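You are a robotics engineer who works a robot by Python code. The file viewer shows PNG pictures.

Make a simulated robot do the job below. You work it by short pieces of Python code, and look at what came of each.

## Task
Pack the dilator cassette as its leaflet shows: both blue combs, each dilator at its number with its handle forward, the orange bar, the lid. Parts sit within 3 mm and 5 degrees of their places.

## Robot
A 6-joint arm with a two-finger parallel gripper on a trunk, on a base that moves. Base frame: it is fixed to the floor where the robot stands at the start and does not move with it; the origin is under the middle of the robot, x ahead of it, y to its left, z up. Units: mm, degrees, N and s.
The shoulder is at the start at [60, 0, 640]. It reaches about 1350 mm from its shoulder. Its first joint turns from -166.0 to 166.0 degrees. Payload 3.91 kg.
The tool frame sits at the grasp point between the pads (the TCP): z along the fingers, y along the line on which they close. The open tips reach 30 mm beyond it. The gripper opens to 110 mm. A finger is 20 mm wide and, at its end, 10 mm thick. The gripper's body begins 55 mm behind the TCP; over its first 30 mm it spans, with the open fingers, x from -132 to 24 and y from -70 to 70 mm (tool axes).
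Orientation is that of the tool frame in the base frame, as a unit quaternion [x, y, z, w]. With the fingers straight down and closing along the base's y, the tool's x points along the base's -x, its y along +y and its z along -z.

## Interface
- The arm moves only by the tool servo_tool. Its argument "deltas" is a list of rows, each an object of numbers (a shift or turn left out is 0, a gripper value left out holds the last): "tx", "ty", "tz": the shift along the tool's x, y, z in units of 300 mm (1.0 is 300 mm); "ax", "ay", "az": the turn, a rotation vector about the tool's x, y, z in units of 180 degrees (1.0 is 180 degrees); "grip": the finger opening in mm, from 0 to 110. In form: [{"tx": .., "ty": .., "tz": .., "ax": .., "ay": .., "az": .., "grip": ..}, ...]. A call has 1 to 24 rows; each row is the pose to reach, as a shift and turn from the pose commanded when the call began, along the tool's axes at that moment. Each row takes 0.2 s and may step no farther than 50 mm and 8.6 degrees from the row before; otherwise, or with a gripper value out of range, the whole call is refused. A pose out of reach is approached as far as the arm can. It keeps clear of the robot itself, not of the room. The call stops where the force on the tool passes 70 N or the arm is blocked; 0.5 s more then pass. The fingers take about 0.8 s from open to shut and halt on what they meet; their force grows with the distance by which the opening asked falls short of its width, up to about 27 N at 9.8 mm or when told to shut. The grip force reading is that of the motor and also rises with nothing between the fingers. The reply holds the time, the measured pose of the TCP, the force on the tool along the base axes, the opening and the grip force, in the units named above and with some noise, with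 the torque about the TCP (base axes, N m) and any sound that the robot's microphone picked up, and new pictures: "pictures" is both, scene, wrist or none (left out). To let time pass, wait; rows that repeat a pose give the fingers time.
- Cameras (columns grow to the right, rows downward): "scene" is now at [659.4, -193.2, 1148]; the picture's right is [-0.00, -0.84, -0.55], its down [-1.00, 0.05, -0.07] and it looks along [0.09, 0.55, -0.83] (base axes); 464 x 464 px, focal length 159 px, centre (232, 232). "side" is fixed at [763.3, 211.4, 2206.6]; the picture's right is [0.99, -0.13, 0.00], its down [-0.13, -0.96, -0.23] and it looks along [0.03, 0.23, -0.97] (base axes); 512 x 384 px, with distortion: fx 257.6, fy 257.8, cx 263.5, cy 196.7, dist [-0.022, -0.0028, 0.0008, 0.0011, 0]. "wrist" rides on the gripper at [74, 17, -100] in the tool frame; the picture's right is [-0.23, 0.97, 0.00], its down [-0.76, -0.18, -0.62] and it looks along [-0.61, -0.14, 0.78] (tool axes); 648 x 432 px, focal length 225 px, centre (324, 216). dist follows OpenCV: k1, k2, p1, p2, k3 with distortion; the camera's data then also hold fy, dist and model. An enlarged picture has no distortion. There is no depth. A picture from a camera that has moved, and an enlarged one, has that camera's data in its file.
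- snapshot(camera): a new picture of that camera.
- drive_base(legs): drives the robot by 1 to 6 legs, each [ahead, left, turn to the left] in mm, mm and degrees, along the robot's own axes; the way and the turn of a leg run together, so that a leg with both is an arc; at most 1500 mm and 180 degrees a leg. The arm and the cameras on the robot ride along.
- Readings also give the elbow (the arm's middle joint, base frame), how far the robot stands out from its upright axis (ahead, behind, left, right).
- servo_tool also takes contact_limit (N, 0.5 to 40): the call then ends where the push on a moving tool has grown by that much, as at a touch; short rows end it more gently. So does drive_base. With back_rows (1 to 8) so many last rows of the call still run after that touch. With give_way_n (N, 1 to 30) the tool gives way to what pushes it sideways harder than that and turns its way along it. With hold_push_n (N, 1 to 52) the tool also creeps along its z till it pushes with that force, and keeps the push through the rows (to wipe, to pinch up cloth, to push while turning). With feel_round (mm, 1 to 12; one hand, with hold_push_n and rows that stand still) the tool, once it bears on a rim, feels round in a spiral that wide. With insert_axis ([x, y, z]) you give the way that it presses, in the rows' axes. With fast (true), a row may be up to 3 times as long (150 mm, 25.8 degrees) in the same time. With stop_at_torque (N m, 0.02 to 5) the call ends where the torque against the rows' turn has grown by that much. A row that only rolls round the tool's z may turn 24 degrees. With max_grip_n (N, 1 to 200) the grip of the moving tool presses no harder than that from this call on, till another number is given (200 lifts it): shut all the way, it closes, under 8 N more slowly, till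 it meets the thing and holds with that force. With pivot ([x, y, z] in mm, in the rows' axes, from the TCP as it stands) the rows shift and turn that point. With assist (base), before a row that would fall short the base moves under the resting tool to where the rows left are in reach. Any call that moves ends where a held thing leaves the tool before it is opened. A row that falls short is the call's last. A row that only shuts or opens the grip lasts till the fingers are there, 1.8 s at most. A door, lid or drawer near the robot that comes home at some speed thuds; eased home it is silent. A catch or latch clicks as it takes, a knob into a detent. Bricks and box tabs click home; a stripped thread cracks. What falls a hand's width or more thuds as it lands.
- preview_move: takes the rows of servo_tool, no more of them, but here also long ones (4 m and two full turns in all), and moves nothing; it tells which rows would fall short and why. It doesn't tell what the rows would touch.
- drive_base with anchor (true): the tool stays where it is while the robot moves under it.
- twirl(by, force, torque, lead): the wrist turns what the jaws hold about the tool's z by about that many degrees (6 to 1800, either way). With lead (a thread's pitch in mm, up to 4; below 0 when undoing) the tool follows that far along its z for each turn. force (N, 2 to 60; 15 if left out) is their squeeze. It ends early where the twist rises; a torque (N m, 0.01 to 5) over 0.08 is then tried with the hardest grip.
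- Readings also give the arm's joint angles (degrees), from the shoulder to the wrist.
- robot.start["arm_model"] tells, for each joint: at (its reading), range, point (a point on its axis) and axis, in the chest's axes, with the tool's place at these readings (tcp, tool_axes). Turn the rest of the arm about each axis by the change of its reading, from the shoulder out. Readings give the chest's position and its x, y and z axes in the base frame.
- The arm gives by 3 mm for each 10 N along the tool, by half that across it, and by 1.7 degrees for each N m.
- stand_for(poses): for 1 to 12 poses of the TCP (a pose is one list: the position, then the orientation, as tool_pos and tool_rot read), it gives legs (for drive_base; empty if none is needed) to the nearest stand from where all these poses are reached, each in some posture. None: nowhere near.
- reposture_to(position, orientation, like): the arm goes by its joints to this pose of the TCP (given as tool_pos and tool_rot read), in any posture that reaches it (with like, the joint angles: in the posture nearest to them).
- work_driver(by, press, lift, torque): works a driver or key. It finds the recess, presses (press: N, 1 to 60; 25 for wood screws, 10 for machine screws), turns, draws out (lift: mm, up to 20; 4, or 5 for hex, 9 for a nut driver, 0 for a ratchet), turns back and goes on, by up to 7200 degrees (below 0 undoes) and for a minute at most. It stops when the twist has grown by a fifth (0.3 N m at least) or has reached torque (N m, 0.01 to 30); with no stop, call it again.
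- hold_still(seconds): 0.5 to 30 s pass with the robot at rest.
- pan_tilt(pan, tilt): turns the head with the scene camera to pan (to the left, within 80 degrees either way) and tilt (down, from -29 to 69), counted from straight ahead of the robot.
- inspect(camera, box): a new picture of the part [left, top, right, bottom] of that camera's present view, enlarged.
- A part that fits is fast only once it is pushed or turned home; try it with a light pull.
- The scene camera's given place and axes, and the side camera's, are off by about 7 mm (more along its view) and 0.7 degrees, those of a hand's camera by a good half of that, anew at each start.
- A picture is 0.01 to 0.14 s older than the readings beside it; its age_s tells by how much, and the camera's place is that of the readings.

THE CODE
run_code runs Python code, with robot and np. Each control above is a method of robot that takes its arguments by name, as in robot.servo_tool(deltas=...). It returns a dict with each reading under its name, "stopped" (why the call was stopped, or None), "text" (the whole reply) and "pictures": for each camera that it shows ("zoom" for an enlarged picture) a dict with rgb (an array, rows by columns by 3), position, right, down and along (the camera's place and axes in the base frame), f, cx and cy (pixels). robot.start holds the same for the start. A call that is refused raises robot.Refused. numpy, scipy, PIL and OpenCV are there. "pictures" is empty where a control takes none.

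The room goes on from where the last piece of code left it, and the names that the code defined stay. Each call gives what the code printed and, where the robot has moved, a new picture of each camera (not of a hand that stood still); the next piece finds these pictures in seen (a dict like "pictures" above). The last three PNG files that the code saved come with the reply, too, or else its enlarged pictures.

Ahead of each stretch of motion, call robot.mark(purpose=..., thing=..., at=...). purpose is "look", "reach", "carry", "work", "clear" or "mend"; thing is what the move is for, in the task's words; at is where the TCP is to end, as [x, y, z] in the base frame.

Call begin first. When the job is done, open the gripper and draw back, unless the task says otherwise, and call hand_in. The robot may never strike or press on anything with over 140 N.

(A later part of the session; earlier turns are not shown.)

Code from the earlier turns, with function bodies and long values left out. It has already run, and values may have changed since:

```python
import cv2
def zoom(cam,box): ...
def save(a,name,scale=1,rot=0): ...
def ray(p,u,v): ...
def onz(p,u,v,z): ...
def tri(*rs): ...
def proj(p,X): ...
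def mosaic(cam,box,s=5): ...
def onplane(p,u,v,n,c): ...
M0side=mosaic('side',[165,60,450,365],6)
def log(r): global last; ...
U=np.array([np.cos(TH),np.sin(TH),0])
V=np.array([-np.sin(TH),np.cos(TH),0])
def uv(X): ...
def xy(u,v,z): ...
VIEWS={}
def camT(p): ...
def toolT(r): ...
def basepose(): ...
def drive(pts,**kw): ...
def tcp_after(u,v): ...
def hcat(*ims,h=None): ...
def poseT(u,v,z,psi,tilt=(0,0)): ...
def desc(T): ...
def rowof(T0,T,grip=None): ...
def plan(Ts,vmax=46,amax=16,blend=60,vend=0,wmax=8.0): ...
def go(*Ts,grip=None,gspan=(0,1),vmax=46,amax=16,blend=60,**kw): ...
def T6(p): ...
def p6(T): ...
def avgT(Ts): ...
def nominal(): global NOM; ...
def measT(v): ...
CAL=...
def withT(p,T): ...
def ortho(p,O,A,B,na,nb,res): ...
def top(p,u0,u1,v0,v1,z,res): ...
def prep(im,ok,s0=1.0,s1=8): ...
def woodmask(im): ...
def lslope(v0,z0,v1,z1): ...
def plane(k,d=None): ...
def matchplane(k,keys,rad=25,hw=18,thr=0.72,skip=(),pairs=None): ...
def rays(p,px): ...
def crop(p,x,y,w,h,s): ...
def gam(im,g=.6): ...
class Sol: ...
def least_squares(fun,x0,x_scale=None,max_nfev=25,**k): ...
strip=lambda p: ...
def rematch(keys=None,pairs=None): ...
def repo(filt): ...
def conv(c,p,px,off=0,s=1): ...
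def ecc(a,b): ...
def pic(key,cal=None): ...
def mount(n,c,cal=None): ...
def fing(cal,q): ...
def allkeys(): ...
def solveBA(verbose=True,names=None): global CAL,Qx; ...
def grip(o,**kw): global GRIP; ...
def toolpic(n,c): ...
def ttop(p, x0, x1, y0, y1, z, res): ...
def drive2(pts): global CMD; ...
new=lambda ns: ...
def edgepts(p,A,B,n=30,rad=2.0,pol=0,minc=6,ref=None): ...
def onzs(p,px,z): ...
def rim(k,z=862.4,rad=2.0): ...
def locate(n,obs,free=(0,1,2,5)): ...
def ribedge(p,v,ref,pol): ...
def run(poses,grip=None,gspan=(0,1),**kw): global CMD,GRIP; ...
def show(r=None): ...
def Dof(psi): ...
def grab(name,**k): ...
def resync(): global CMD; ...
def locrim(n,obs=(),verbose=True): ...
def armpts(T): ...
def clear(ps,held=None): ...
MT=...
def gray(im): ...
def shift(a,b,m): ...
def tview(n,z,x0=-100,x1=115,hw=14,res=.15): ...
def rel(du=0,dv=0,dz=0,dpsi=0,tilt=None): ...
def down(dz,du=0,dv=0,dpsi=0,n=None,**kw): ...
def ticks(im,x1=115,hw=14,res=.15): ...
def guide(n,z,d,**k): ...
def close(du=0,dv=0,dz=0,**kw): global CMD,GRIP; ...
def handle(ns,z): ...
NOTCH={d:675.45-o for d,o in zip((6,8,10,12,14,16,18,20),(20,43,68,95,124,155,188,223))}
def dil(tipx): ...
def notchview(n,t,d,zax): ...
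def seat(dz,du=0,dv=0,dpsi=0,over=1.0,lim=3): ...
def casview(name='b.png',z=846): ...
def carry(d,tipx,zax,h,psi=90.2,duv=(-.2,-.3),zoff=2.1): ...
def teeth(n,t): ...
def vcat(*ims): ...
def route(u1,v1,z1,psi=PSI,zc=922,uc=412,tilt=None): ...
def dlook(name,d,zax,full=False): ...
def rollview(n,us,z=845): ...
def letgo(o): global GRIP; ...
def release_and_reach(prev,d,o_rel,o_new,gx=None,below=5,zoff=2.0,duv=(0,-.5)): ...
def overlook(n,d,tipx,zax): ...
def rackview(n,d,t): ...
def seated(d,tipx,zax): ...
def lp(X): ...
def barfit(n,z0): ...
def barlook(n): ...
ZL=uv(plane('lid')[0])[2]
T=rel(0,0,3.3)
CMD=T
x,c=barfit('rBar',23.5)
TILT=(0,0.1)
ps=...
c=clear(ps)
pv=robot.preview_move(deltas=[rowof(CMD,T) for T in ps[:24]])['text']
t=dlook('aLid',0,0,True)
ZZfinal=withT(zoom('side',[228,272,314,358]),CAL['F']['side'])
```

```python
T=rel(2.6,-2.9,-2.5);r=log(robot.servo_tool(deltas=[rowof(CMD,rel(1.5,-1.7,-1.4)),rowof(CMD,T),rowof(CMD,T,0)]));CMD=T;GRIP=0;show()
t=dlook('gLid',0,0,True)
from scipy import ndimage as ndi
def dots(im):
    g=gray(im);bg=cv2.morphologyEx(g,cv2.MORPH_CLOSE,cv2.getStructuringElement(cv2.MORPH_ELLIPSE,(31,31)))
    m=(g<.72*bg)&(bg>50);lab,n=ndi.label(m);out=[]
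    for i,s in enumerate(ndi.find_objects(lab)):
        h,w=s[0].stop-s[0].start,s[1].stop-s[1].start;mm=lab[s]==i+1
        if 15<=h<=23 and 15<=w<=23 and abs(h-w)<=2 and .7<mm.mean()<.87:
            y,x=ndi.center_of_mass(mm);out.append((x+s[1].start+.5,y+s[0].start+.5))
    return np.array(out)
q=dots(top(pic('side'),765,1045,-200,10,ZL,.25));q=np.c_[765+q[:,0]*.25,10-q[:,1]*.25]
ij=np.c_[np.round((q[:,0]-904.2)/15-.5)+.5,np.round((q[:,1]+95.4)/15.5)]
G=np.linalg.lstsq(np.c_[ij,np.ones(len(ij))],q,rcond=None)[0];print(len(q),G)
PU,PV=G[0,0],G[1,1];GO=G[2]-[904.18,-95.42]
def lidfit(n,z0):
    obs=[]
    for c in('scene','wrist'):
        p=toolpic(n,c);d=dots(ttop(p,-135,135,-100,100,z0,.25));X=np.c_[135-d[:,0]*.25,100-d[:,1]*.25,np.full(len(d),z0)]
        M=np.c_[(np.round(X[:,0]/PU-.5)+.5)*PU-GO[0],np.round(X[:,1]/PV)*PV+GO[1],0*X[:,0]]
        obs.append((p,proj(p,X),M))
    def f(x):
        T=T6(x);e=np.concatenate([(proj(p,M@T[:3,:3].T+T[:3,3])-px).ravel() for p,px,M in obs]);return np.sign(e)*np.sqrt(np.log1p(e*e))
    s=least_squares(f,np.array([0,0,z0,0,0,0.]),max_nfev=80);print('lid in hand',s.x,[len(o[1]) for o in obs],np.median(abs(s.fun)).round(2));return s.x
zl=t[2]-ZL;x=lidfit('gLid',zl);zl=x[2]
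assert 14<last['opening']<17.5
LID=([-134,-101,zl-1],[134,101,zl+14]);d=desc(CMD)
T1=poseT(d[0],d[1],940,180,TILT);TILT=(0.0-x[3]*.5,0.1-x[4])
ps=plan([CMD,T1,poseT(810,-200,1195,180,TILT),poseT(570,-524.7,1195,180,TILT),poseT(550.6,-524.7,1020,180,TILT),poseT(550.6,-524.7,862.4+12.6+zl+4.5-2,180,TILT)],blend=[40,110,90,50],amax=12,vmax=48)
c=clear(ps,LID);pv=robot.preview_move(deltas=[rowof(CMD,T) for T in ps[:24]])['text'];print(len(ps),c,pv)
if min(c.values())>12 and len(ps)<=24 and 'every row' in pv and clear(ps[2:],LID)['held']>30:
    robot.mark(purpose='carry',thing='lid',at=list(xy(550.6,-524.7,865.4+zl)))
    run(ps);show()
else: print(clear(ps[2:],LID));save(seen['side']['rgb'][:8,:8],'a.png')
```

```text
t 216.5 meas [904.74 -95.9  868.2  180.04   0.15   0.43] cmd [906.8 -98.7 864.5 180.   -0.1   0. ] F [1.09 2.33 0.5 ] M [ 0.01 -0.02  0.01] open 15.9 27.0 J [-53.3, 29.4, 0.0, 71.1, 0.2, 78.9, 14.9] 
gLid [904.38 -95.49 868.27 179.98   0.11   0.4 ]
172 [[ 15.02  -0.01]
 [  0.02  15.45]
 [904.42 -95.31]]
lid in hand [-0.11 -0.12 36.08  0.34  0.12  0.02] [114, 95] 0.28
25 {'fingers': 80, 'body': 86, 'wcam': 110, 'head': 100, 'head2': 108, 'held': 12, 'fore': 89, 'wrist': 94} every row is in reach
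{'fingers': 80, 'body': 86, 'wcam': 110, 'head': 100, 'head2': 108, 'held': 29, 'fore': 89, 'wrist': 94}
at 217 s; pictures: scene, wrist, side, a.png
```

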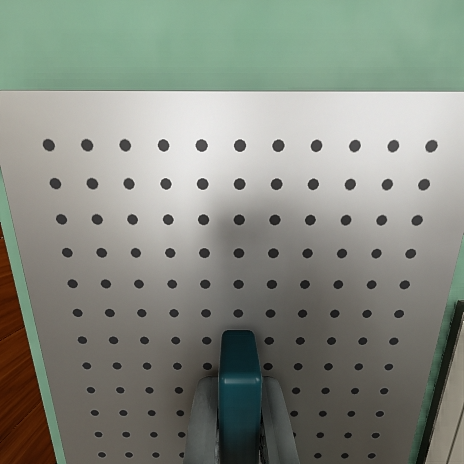

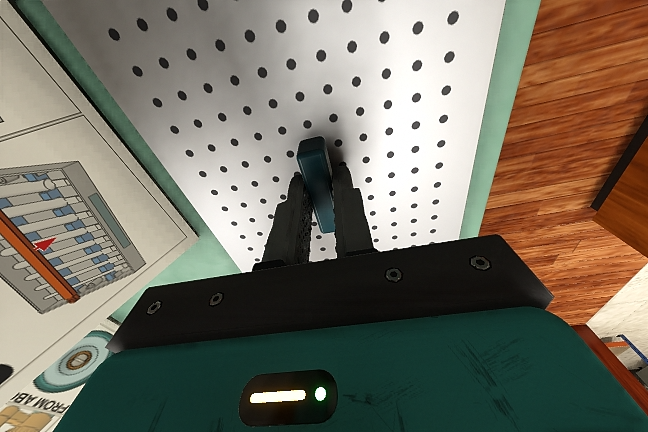

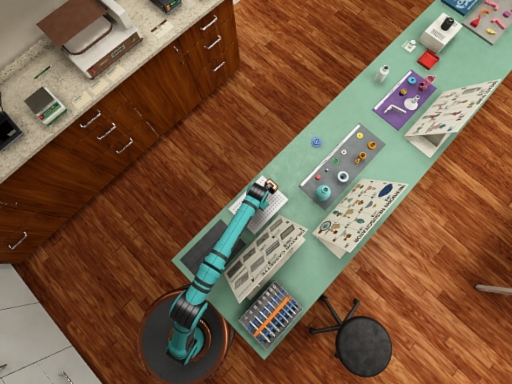

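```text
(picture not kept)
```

```python
robot.mark(purpose='carry',thing='lid',at=list(xy(550.6,-524.7,865.4+zl)))
TILT=(0,0.1);go(poseT(d[0],d[1],915,180,TILT),amax=10);show()
t=dlook('lLid',0,0,True);x=lidfit('lLid',zl)
assert abs(x[2]-zl)<1.5 and abs(x[3:]).max()<1.5
ps=plan([CMD,poseT(820,-190,1195,180,TILT),poseT(570,-524.7,1195,180,TILT),poseT(551,-524.9,1020,180,TILT),poseT(551,-524.9,862.4+12.6+zl+5-2,179.95,TILT)],blend=[110,90,50],amax=11,vmax=48)
c=clear(ps,LID);pv=robot.preview_move(deltas=[rowof(CMD,T) for T in ps[:24]])['text'];print(len(ps),c,pv)
assert min(c.values())>25 and len(ps)<=24 and 'every row' in pv
run(ps);show()
t=dlook('oLid',0,0,True);x=lidfit('oLid',zl)
def lidside(z,box=[228,272,314,358]):
    p=withT(mosaic('side',box,6),CAL['F']['side']);o={}
    for nm,A,B,ref,ax in[('far',(683.2,-615),(683.2,-435),U,0),('near',(418.1,-615),(418.1,-435),-U,0),('front',(428,-425.2),(673,-425.2),V,1),('rear',(428,-624.2),(673,-624.2),-V,1)]:
        q_=dict(p);r_=p['rgb'].astype(np.float32);q_['g']=r_[...,0]*.5+r_[...,2]*.5-.6*r_[...,1]
        e=edgepts(q_,xy(*A,z),xy(*B,z),n=50,ref=ref,pol=-1,rad=4,minc=5)
        if len(e)>5:
            q=onzs(p,e,z);m=abs(q[:,ax]-np.median(q[:,ax]))<.6;q=q[m];f=np.polyfit(q[:,1-ax],q[:,ax],1)
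            print('%s %.2f (%.2f deg n%d at %.0f)'%(nm,np.median(q[:,ax]),np.degrees(f[0])*(1 if ax else -1),len(q),np.median(q[:,1-ax])))
    return p
print('by readings',desc(CAL['T']['oLid']@T6(x)))
p=lidside(t[2]-x[2]);save(top(p,400,700,-640,-400,t[2]-x[2],.4),'a.png')
```

```text
t 218.5 meas [903.93 -96.27 918.4  180.55  -0.07   0.15] cmd [906.8 -98.7 915.  180.   -0.1   0. ] F [-0.24  0.83 -4.  ] M [ 0.01 -0.01  0.  ] open 15.9 26.5 J [-53.3, 29.1, 0.0, 66.3, 0.1, 84.2, 14.4] 
lLid [903.94 -95.43 918.76 180.5   -0.     0.22]
lid in hand [-0.09 -0.1  36.07  0.23  0.19  0.01] [114, 95] 0.26
24 {'fingers': 80, 'body': 86, 'wcam': 110, 'head': 100, 'head2': 108, 'held': 29, 'fore': 89, 'wrist': 94} every row is in reach
t 224.4 meas [ 550.04 -523.55  916.4   180.55    0.04    0.11] cmd [ 551.   -524.9   914.08  179.95   -0.1     0.  ] F [-0.55 -0.2  -3.3 ] M [-0.01 -0.01  0.01] open 15.9 27.0 J [-16.6, -4.6, 0.0, 111.2, 0.2, 73.3, -22.4] 
oLid [ 550.19 -523.01  916.26  180.51    0.      0.24]
lid in hand [-0.15 -0.09 36.07  0.2   0.2  -0.  ] [114, 96] 0.26
by readings [ 550.34 -522.95  880.19  180.51   -0.2     0.03]
far 683.33 (0.35 deg n47 at -531)
near 417.34 (0.38 deg n17 at -464)
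front -423.31 (0.43 deg n29 at 558)
rear -622.42 (0.43 deg n22 at 600)
at 224 s; pictures: scene, wrist, side, a.png
```

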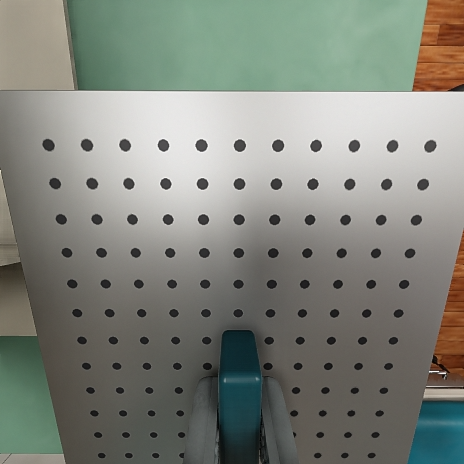

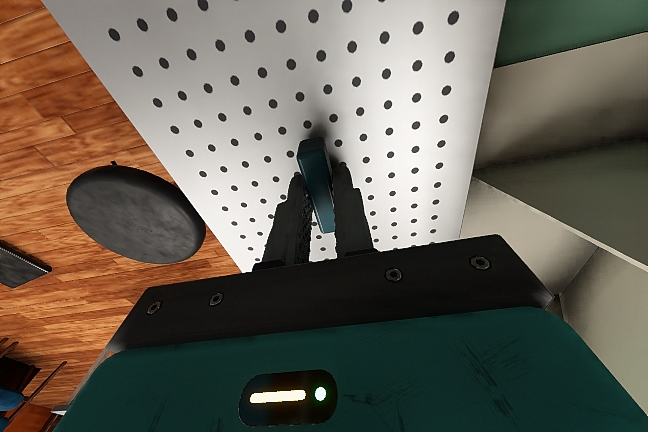

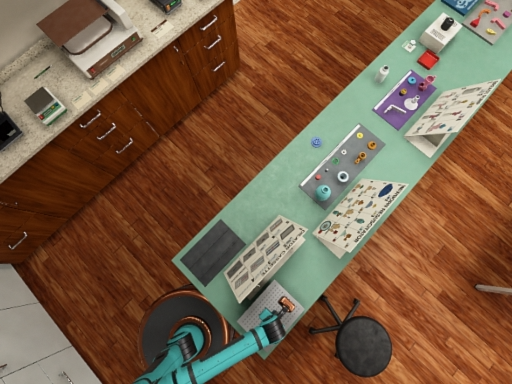

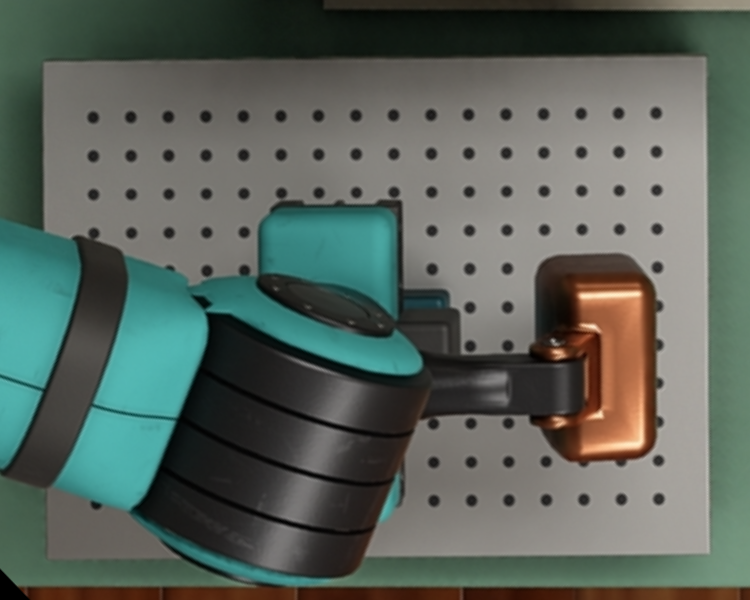

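```python
TILT=(0,0.0)
run([rel(.15,-1.6,-1.5,-.43),rel(.15,-1.6,-3.4,-.43)],contact_limit=4);show()
t=dlook('oLid2',0,0)
print('by readings',desc(CAL['T']['oLid2']@T6(x)))
p=lidside(t[2]-x[2]);save(top(p,400,700,-640,-400,t[2]-x[2],.8),'a.png')
```

```text
t 225.2 meas [ 550.37 -525.86  912.2   179.94    0.11    0.32] cmd [ 551.15 -526.5   910.68  179.52    0.      0.  ] F [ 0.48  0.13 -4.7 ] M [0.01 0.04 0.  ] open 15.9 26.6 J [-16.3, -4.4, 0.0, 111.3, 0.2, 73.0, -22.1] 
oLid2 [ 550.83 -525.44  911.88  179.93    0.01    0.33]
by readings [ 550.99 -525.32  875.82  179.93   -0.19    0.13]
far 684.06 (-0.12 deg n50 at -525)
near 418.48 (0.09 deg n23 at -475)
front -425.69 (-0.03 deg n50 at 551)
rear -625.16 (-0.00 deg n35 at 588)
at 225 s; pictures: scene, wrist, side, a.png
```

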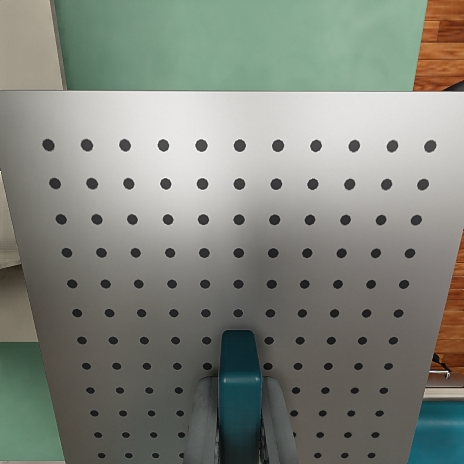

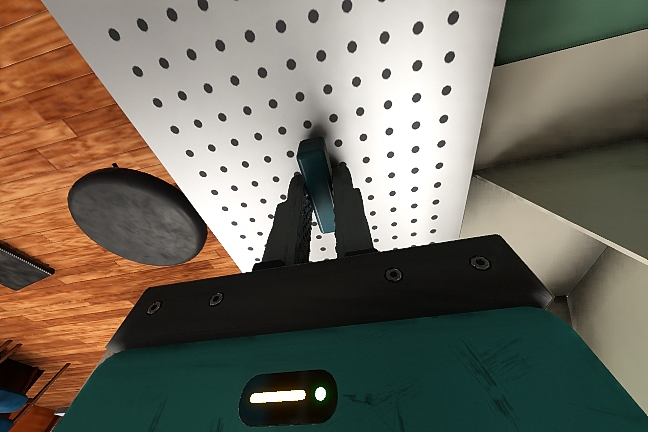

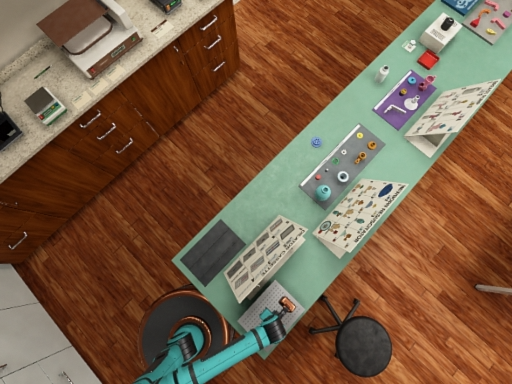

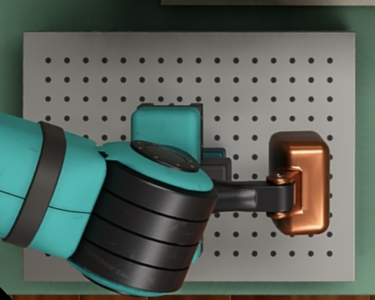

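```python
run([rel(-.4,.55,-z) for z in(.3,1.5,4,7,9.5,11,12.5,13.5)],contact_limit=7);show()
t=dlook('sLid',0,0,True);x=lidfit('sLid',zl)
print('by readings',desc(CAL['T']['sLid']@T6(x)))
p=lidside(t[2]-x[2]);save(top(p,400,700,-640,-400,t[2]-x[2],.8),'a.png')
```

```text
t 227.5 meas [ 549.83 -525.42  902.4   179.94    0.15    0.07] cmd [ 550.75 -525.95  900.88  179.52    0.      0.  ] F [-1.2   0.58  1.4 ] M [-0.01  0.29 -0.05] open 15.9 26.9 J [-16.4, -4.3, 0.0, 112.3, 0.1, 71.8, -22.0] ['stopped in row 8: the force on the tool changed by as much as was asked; the commanded pos']
sLid [ 550.05 -525.29  902.23  179.94    0.09    0.15]
lid in hand [-0.17 -0.09 36.07  0.16  0.11 -0.02] [114, 95] 0.25
by readings [ 550.28 -525.29  866.16  179.96   -0.02   -0.01]
far 683.51 (-0.11 deg n50 at -525)
near 418.19 (0.07 deg n22 at -474)
front -425.73 (-0.02 deg n50 at 551)
rear -625.26 (-0.04 deg n35 at 588)
at 228 s; pictures: scene, wrist, side, a.png
```

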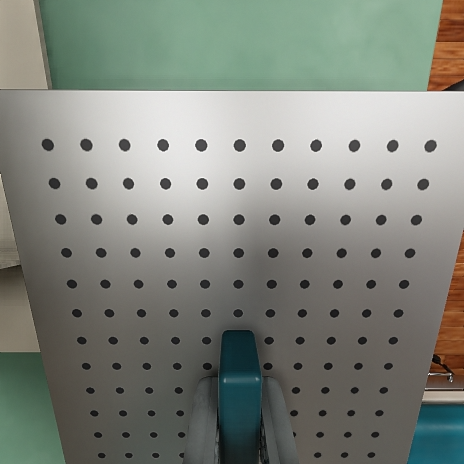

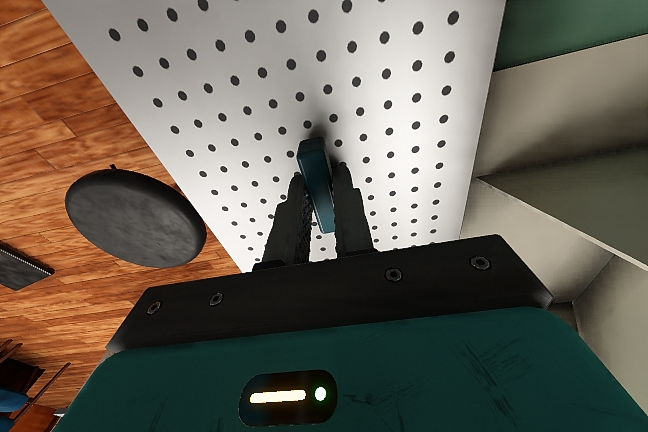

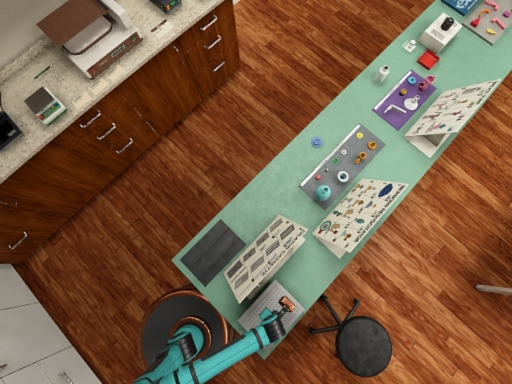

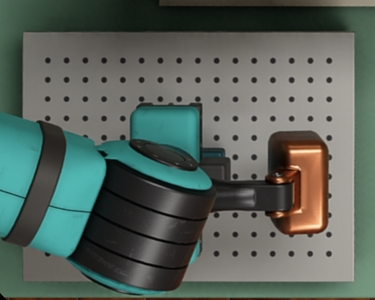

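```python
robot.mark(purpose='work',thing='lid',at=list(xy(550.7,-525,901.5)))
run([rel(0,.3,-z) for z in(1.5,3,4.5,5.5)],contact_limit=24);show()
t=dlook('pLid',0,0,True);x=lidfit('pLid',zl)
print('by readings',desc(CAL['T']['pLid']@T6(x)))
for n in('sLid','pLid'):
    p=pic(n+'/wrist');print(n,ecc(VIEWS['sLid']['wrist']['rgb'][480:700,1450:1900],p['rgb'][480:700,1450:1900]))
save(hcat(VIEWS['sLid']['wrist']['rgb'][100:700,1380:1900],VIEWS['pLid']['wrist']['rgb'][100:700,1380:1900],h=300),'a.png')
```

```text
t 228.6 meas [ 549.7  -524.94  902.3   179.94    0.04    0.11] cmd [ 550.75 -525.65  895.38  179.52    0.      0.  ] F [-3.    1.37  8.8 ] M [-0.08 -0.22  0.04] open 15.9 26.8 J [-16.4, -4.2, 0.0, 112.3, 0.1, 71.8, -22.0] 
pLid [ 549.95 -524.81  902.17  179.93    0.03    0.16]
lid in hand [-0.17 -0.09 36.06  0.16  0.08 -0.02] [114, 95] 0.25
by readings [ 550.14 -524.8   866.1   179.95   -0.06    0.  ]
sLid [0. 0.]
pLid [-2.3  0.6]
at 229 s; pictures: scene, wrist, side, a.png
```

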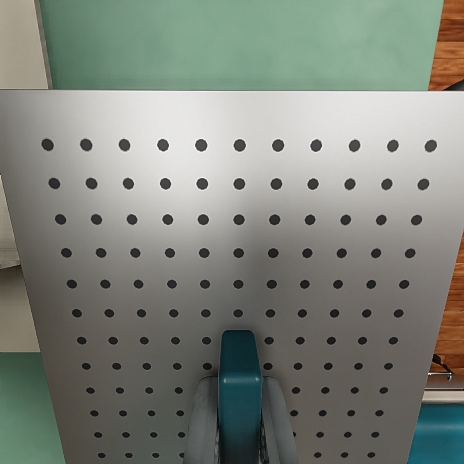

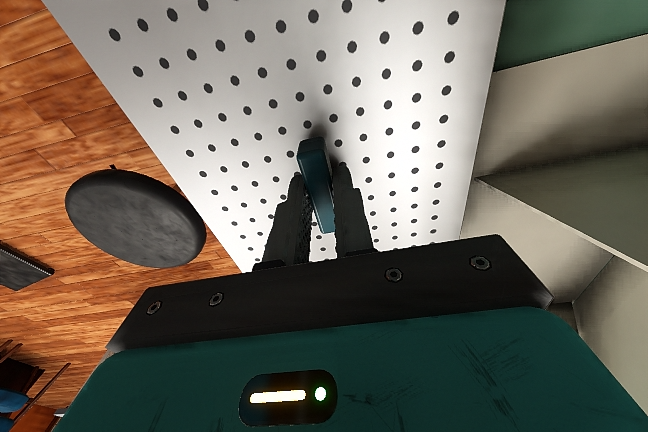

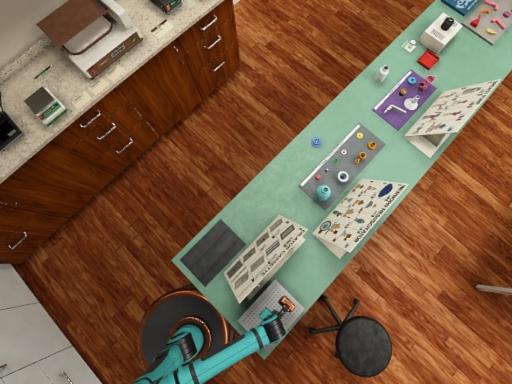

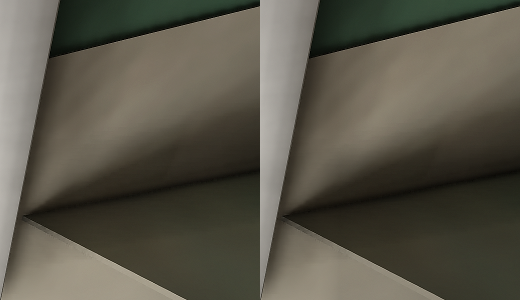

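```python
robot.mark(purpose='clear',thing='lid',at=list(xy(315,-535,975)))
T=rel(0,0,5);r=log(robot.servo_tool(deltas=[rowof(CMD,T),rowof(CMD,T,50)]));CMD=T;GRIP=50;show()
d=desc(CMD)
go(poseT(d[0],d[1],965,d[3]),poseT(315,-535,975,180),blend=40,amax=10,grip=110,gspan=(.4,1));show()
g=grab('end',wbox=[0,0,648,300])
MT+=matchplane('floor',['side','start/scene','start/wrist','E1/scene','E1/wrist','end/scene','end/wrist'],rad=5,pairs=new(['end']))
print(desc(CAL['T']['end']))
pside=lidside(865.8)
# height of the lid: dots seen by the side camera and the head camera
def wd(p,z):
    q=dots(top(p,415,685,-628,-422,z,.25));return np.c_[415+q[:,0]*.25,-422-q[:,1]*.25,np.full(len(q),z)]
pe=pic('end/scene');A=wd(pside,865.8);B=wd(pe,865.8);Q=[]
for b in B:
    i=np.linalg.norm(A-b,axis=1).argmin()
    if np.linalg.norm(A[i]-b)<3: Q.append(uv(tri(ray(pside,*proj(pside,xy(*A[i]))),ray(pe,*proj(pe,xy(*b))))[0]))
Q=np.array(Q);print(len(Q),'lid top z',np.percentile(Q[:,2],[10,50,90]) if len(Q) else None)
Mend=mosaic('side',[165,60,450,365],6)
df=cv2.absdiff(prep(Mend['rgb'],1,1.5,10),prep(M0side['rgb'],1,1.5,10))
save(hcat(Mend['rgb'],np.repeat((df*900).clip(0,255).astype(np.uint8)[...,None],3,2),h=850),'a.png')
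save(hcat(gam(g['wrist']['rgb'][560:800,880:1400]),gam(g['scene']['rgb'][300:900,300:1560]),h=380),'b.png')
```

```text
t 229.4 meas [ 550.53 -524.7   902.7   179.94   -0.07    0.15] cmd [ 550.75 -525.65  900.38  179.52    0.      0.  ] F [-0.55 -0.2  -0.7 ] M [ 0.02 -0.03 -0.02] open 49.7 0.0 J [-16.5, -4.2, 0.0, 112.3, 0.1, 71.8, -21.9] 
t 232.0 meas [ 313.45 -535.57  972.8   180.41    0.4     0.47] cmd [ 315. -535.  975.  180.    0.    0.] F [ 0.19 -0.41 -0.4 ] M [-0.    0.03 -0.04] open 109.9 0.0 J [0.7, -25.2, 0.0, 121.7, 0.5, 83.3, -39.6] 
[ 314.35 -535.42  973.57  180.44    0.35    0.45]
far 683.59 (-0.14 deg n50 at -525)
near 418.14 (0.03 deg n50 at -525)
front -425.32 (-0.04 deg n50 at 551)
rear -624.77 (-0.07 deg n50 at 551)
86 lid top z [864.86 865.63 866.36]
at 232 s; pictures: scene, wrist, side, a.png, b.png
```

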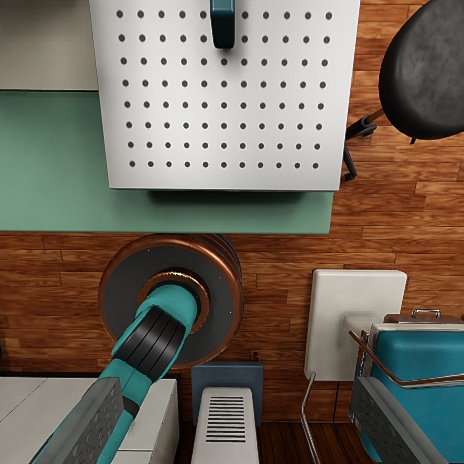

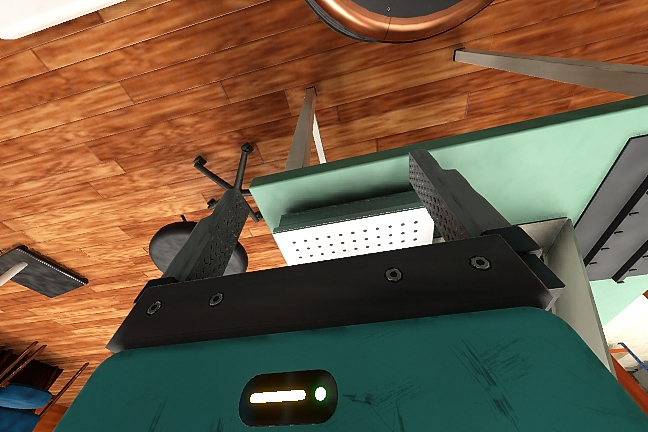

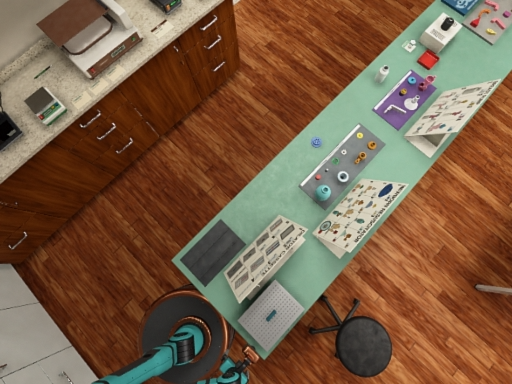

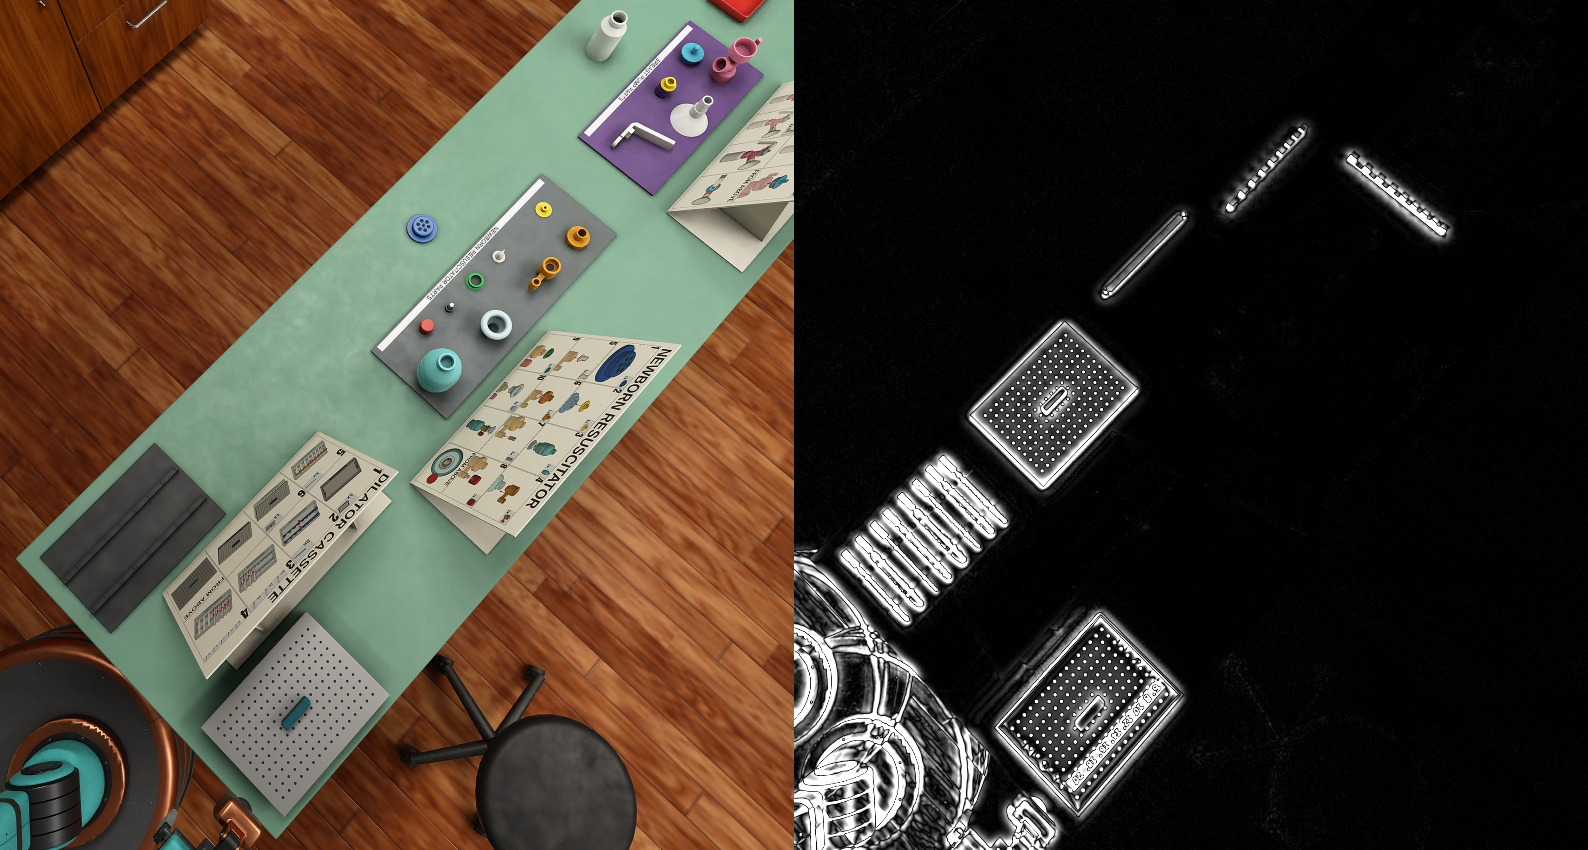

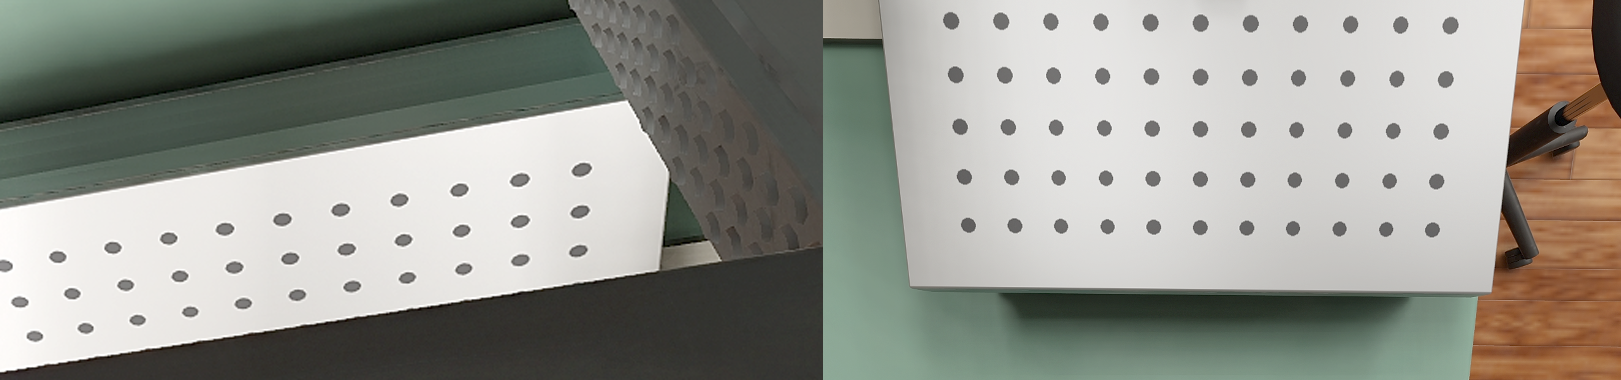

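Request:
hand_in()

```text
Handed in.
```

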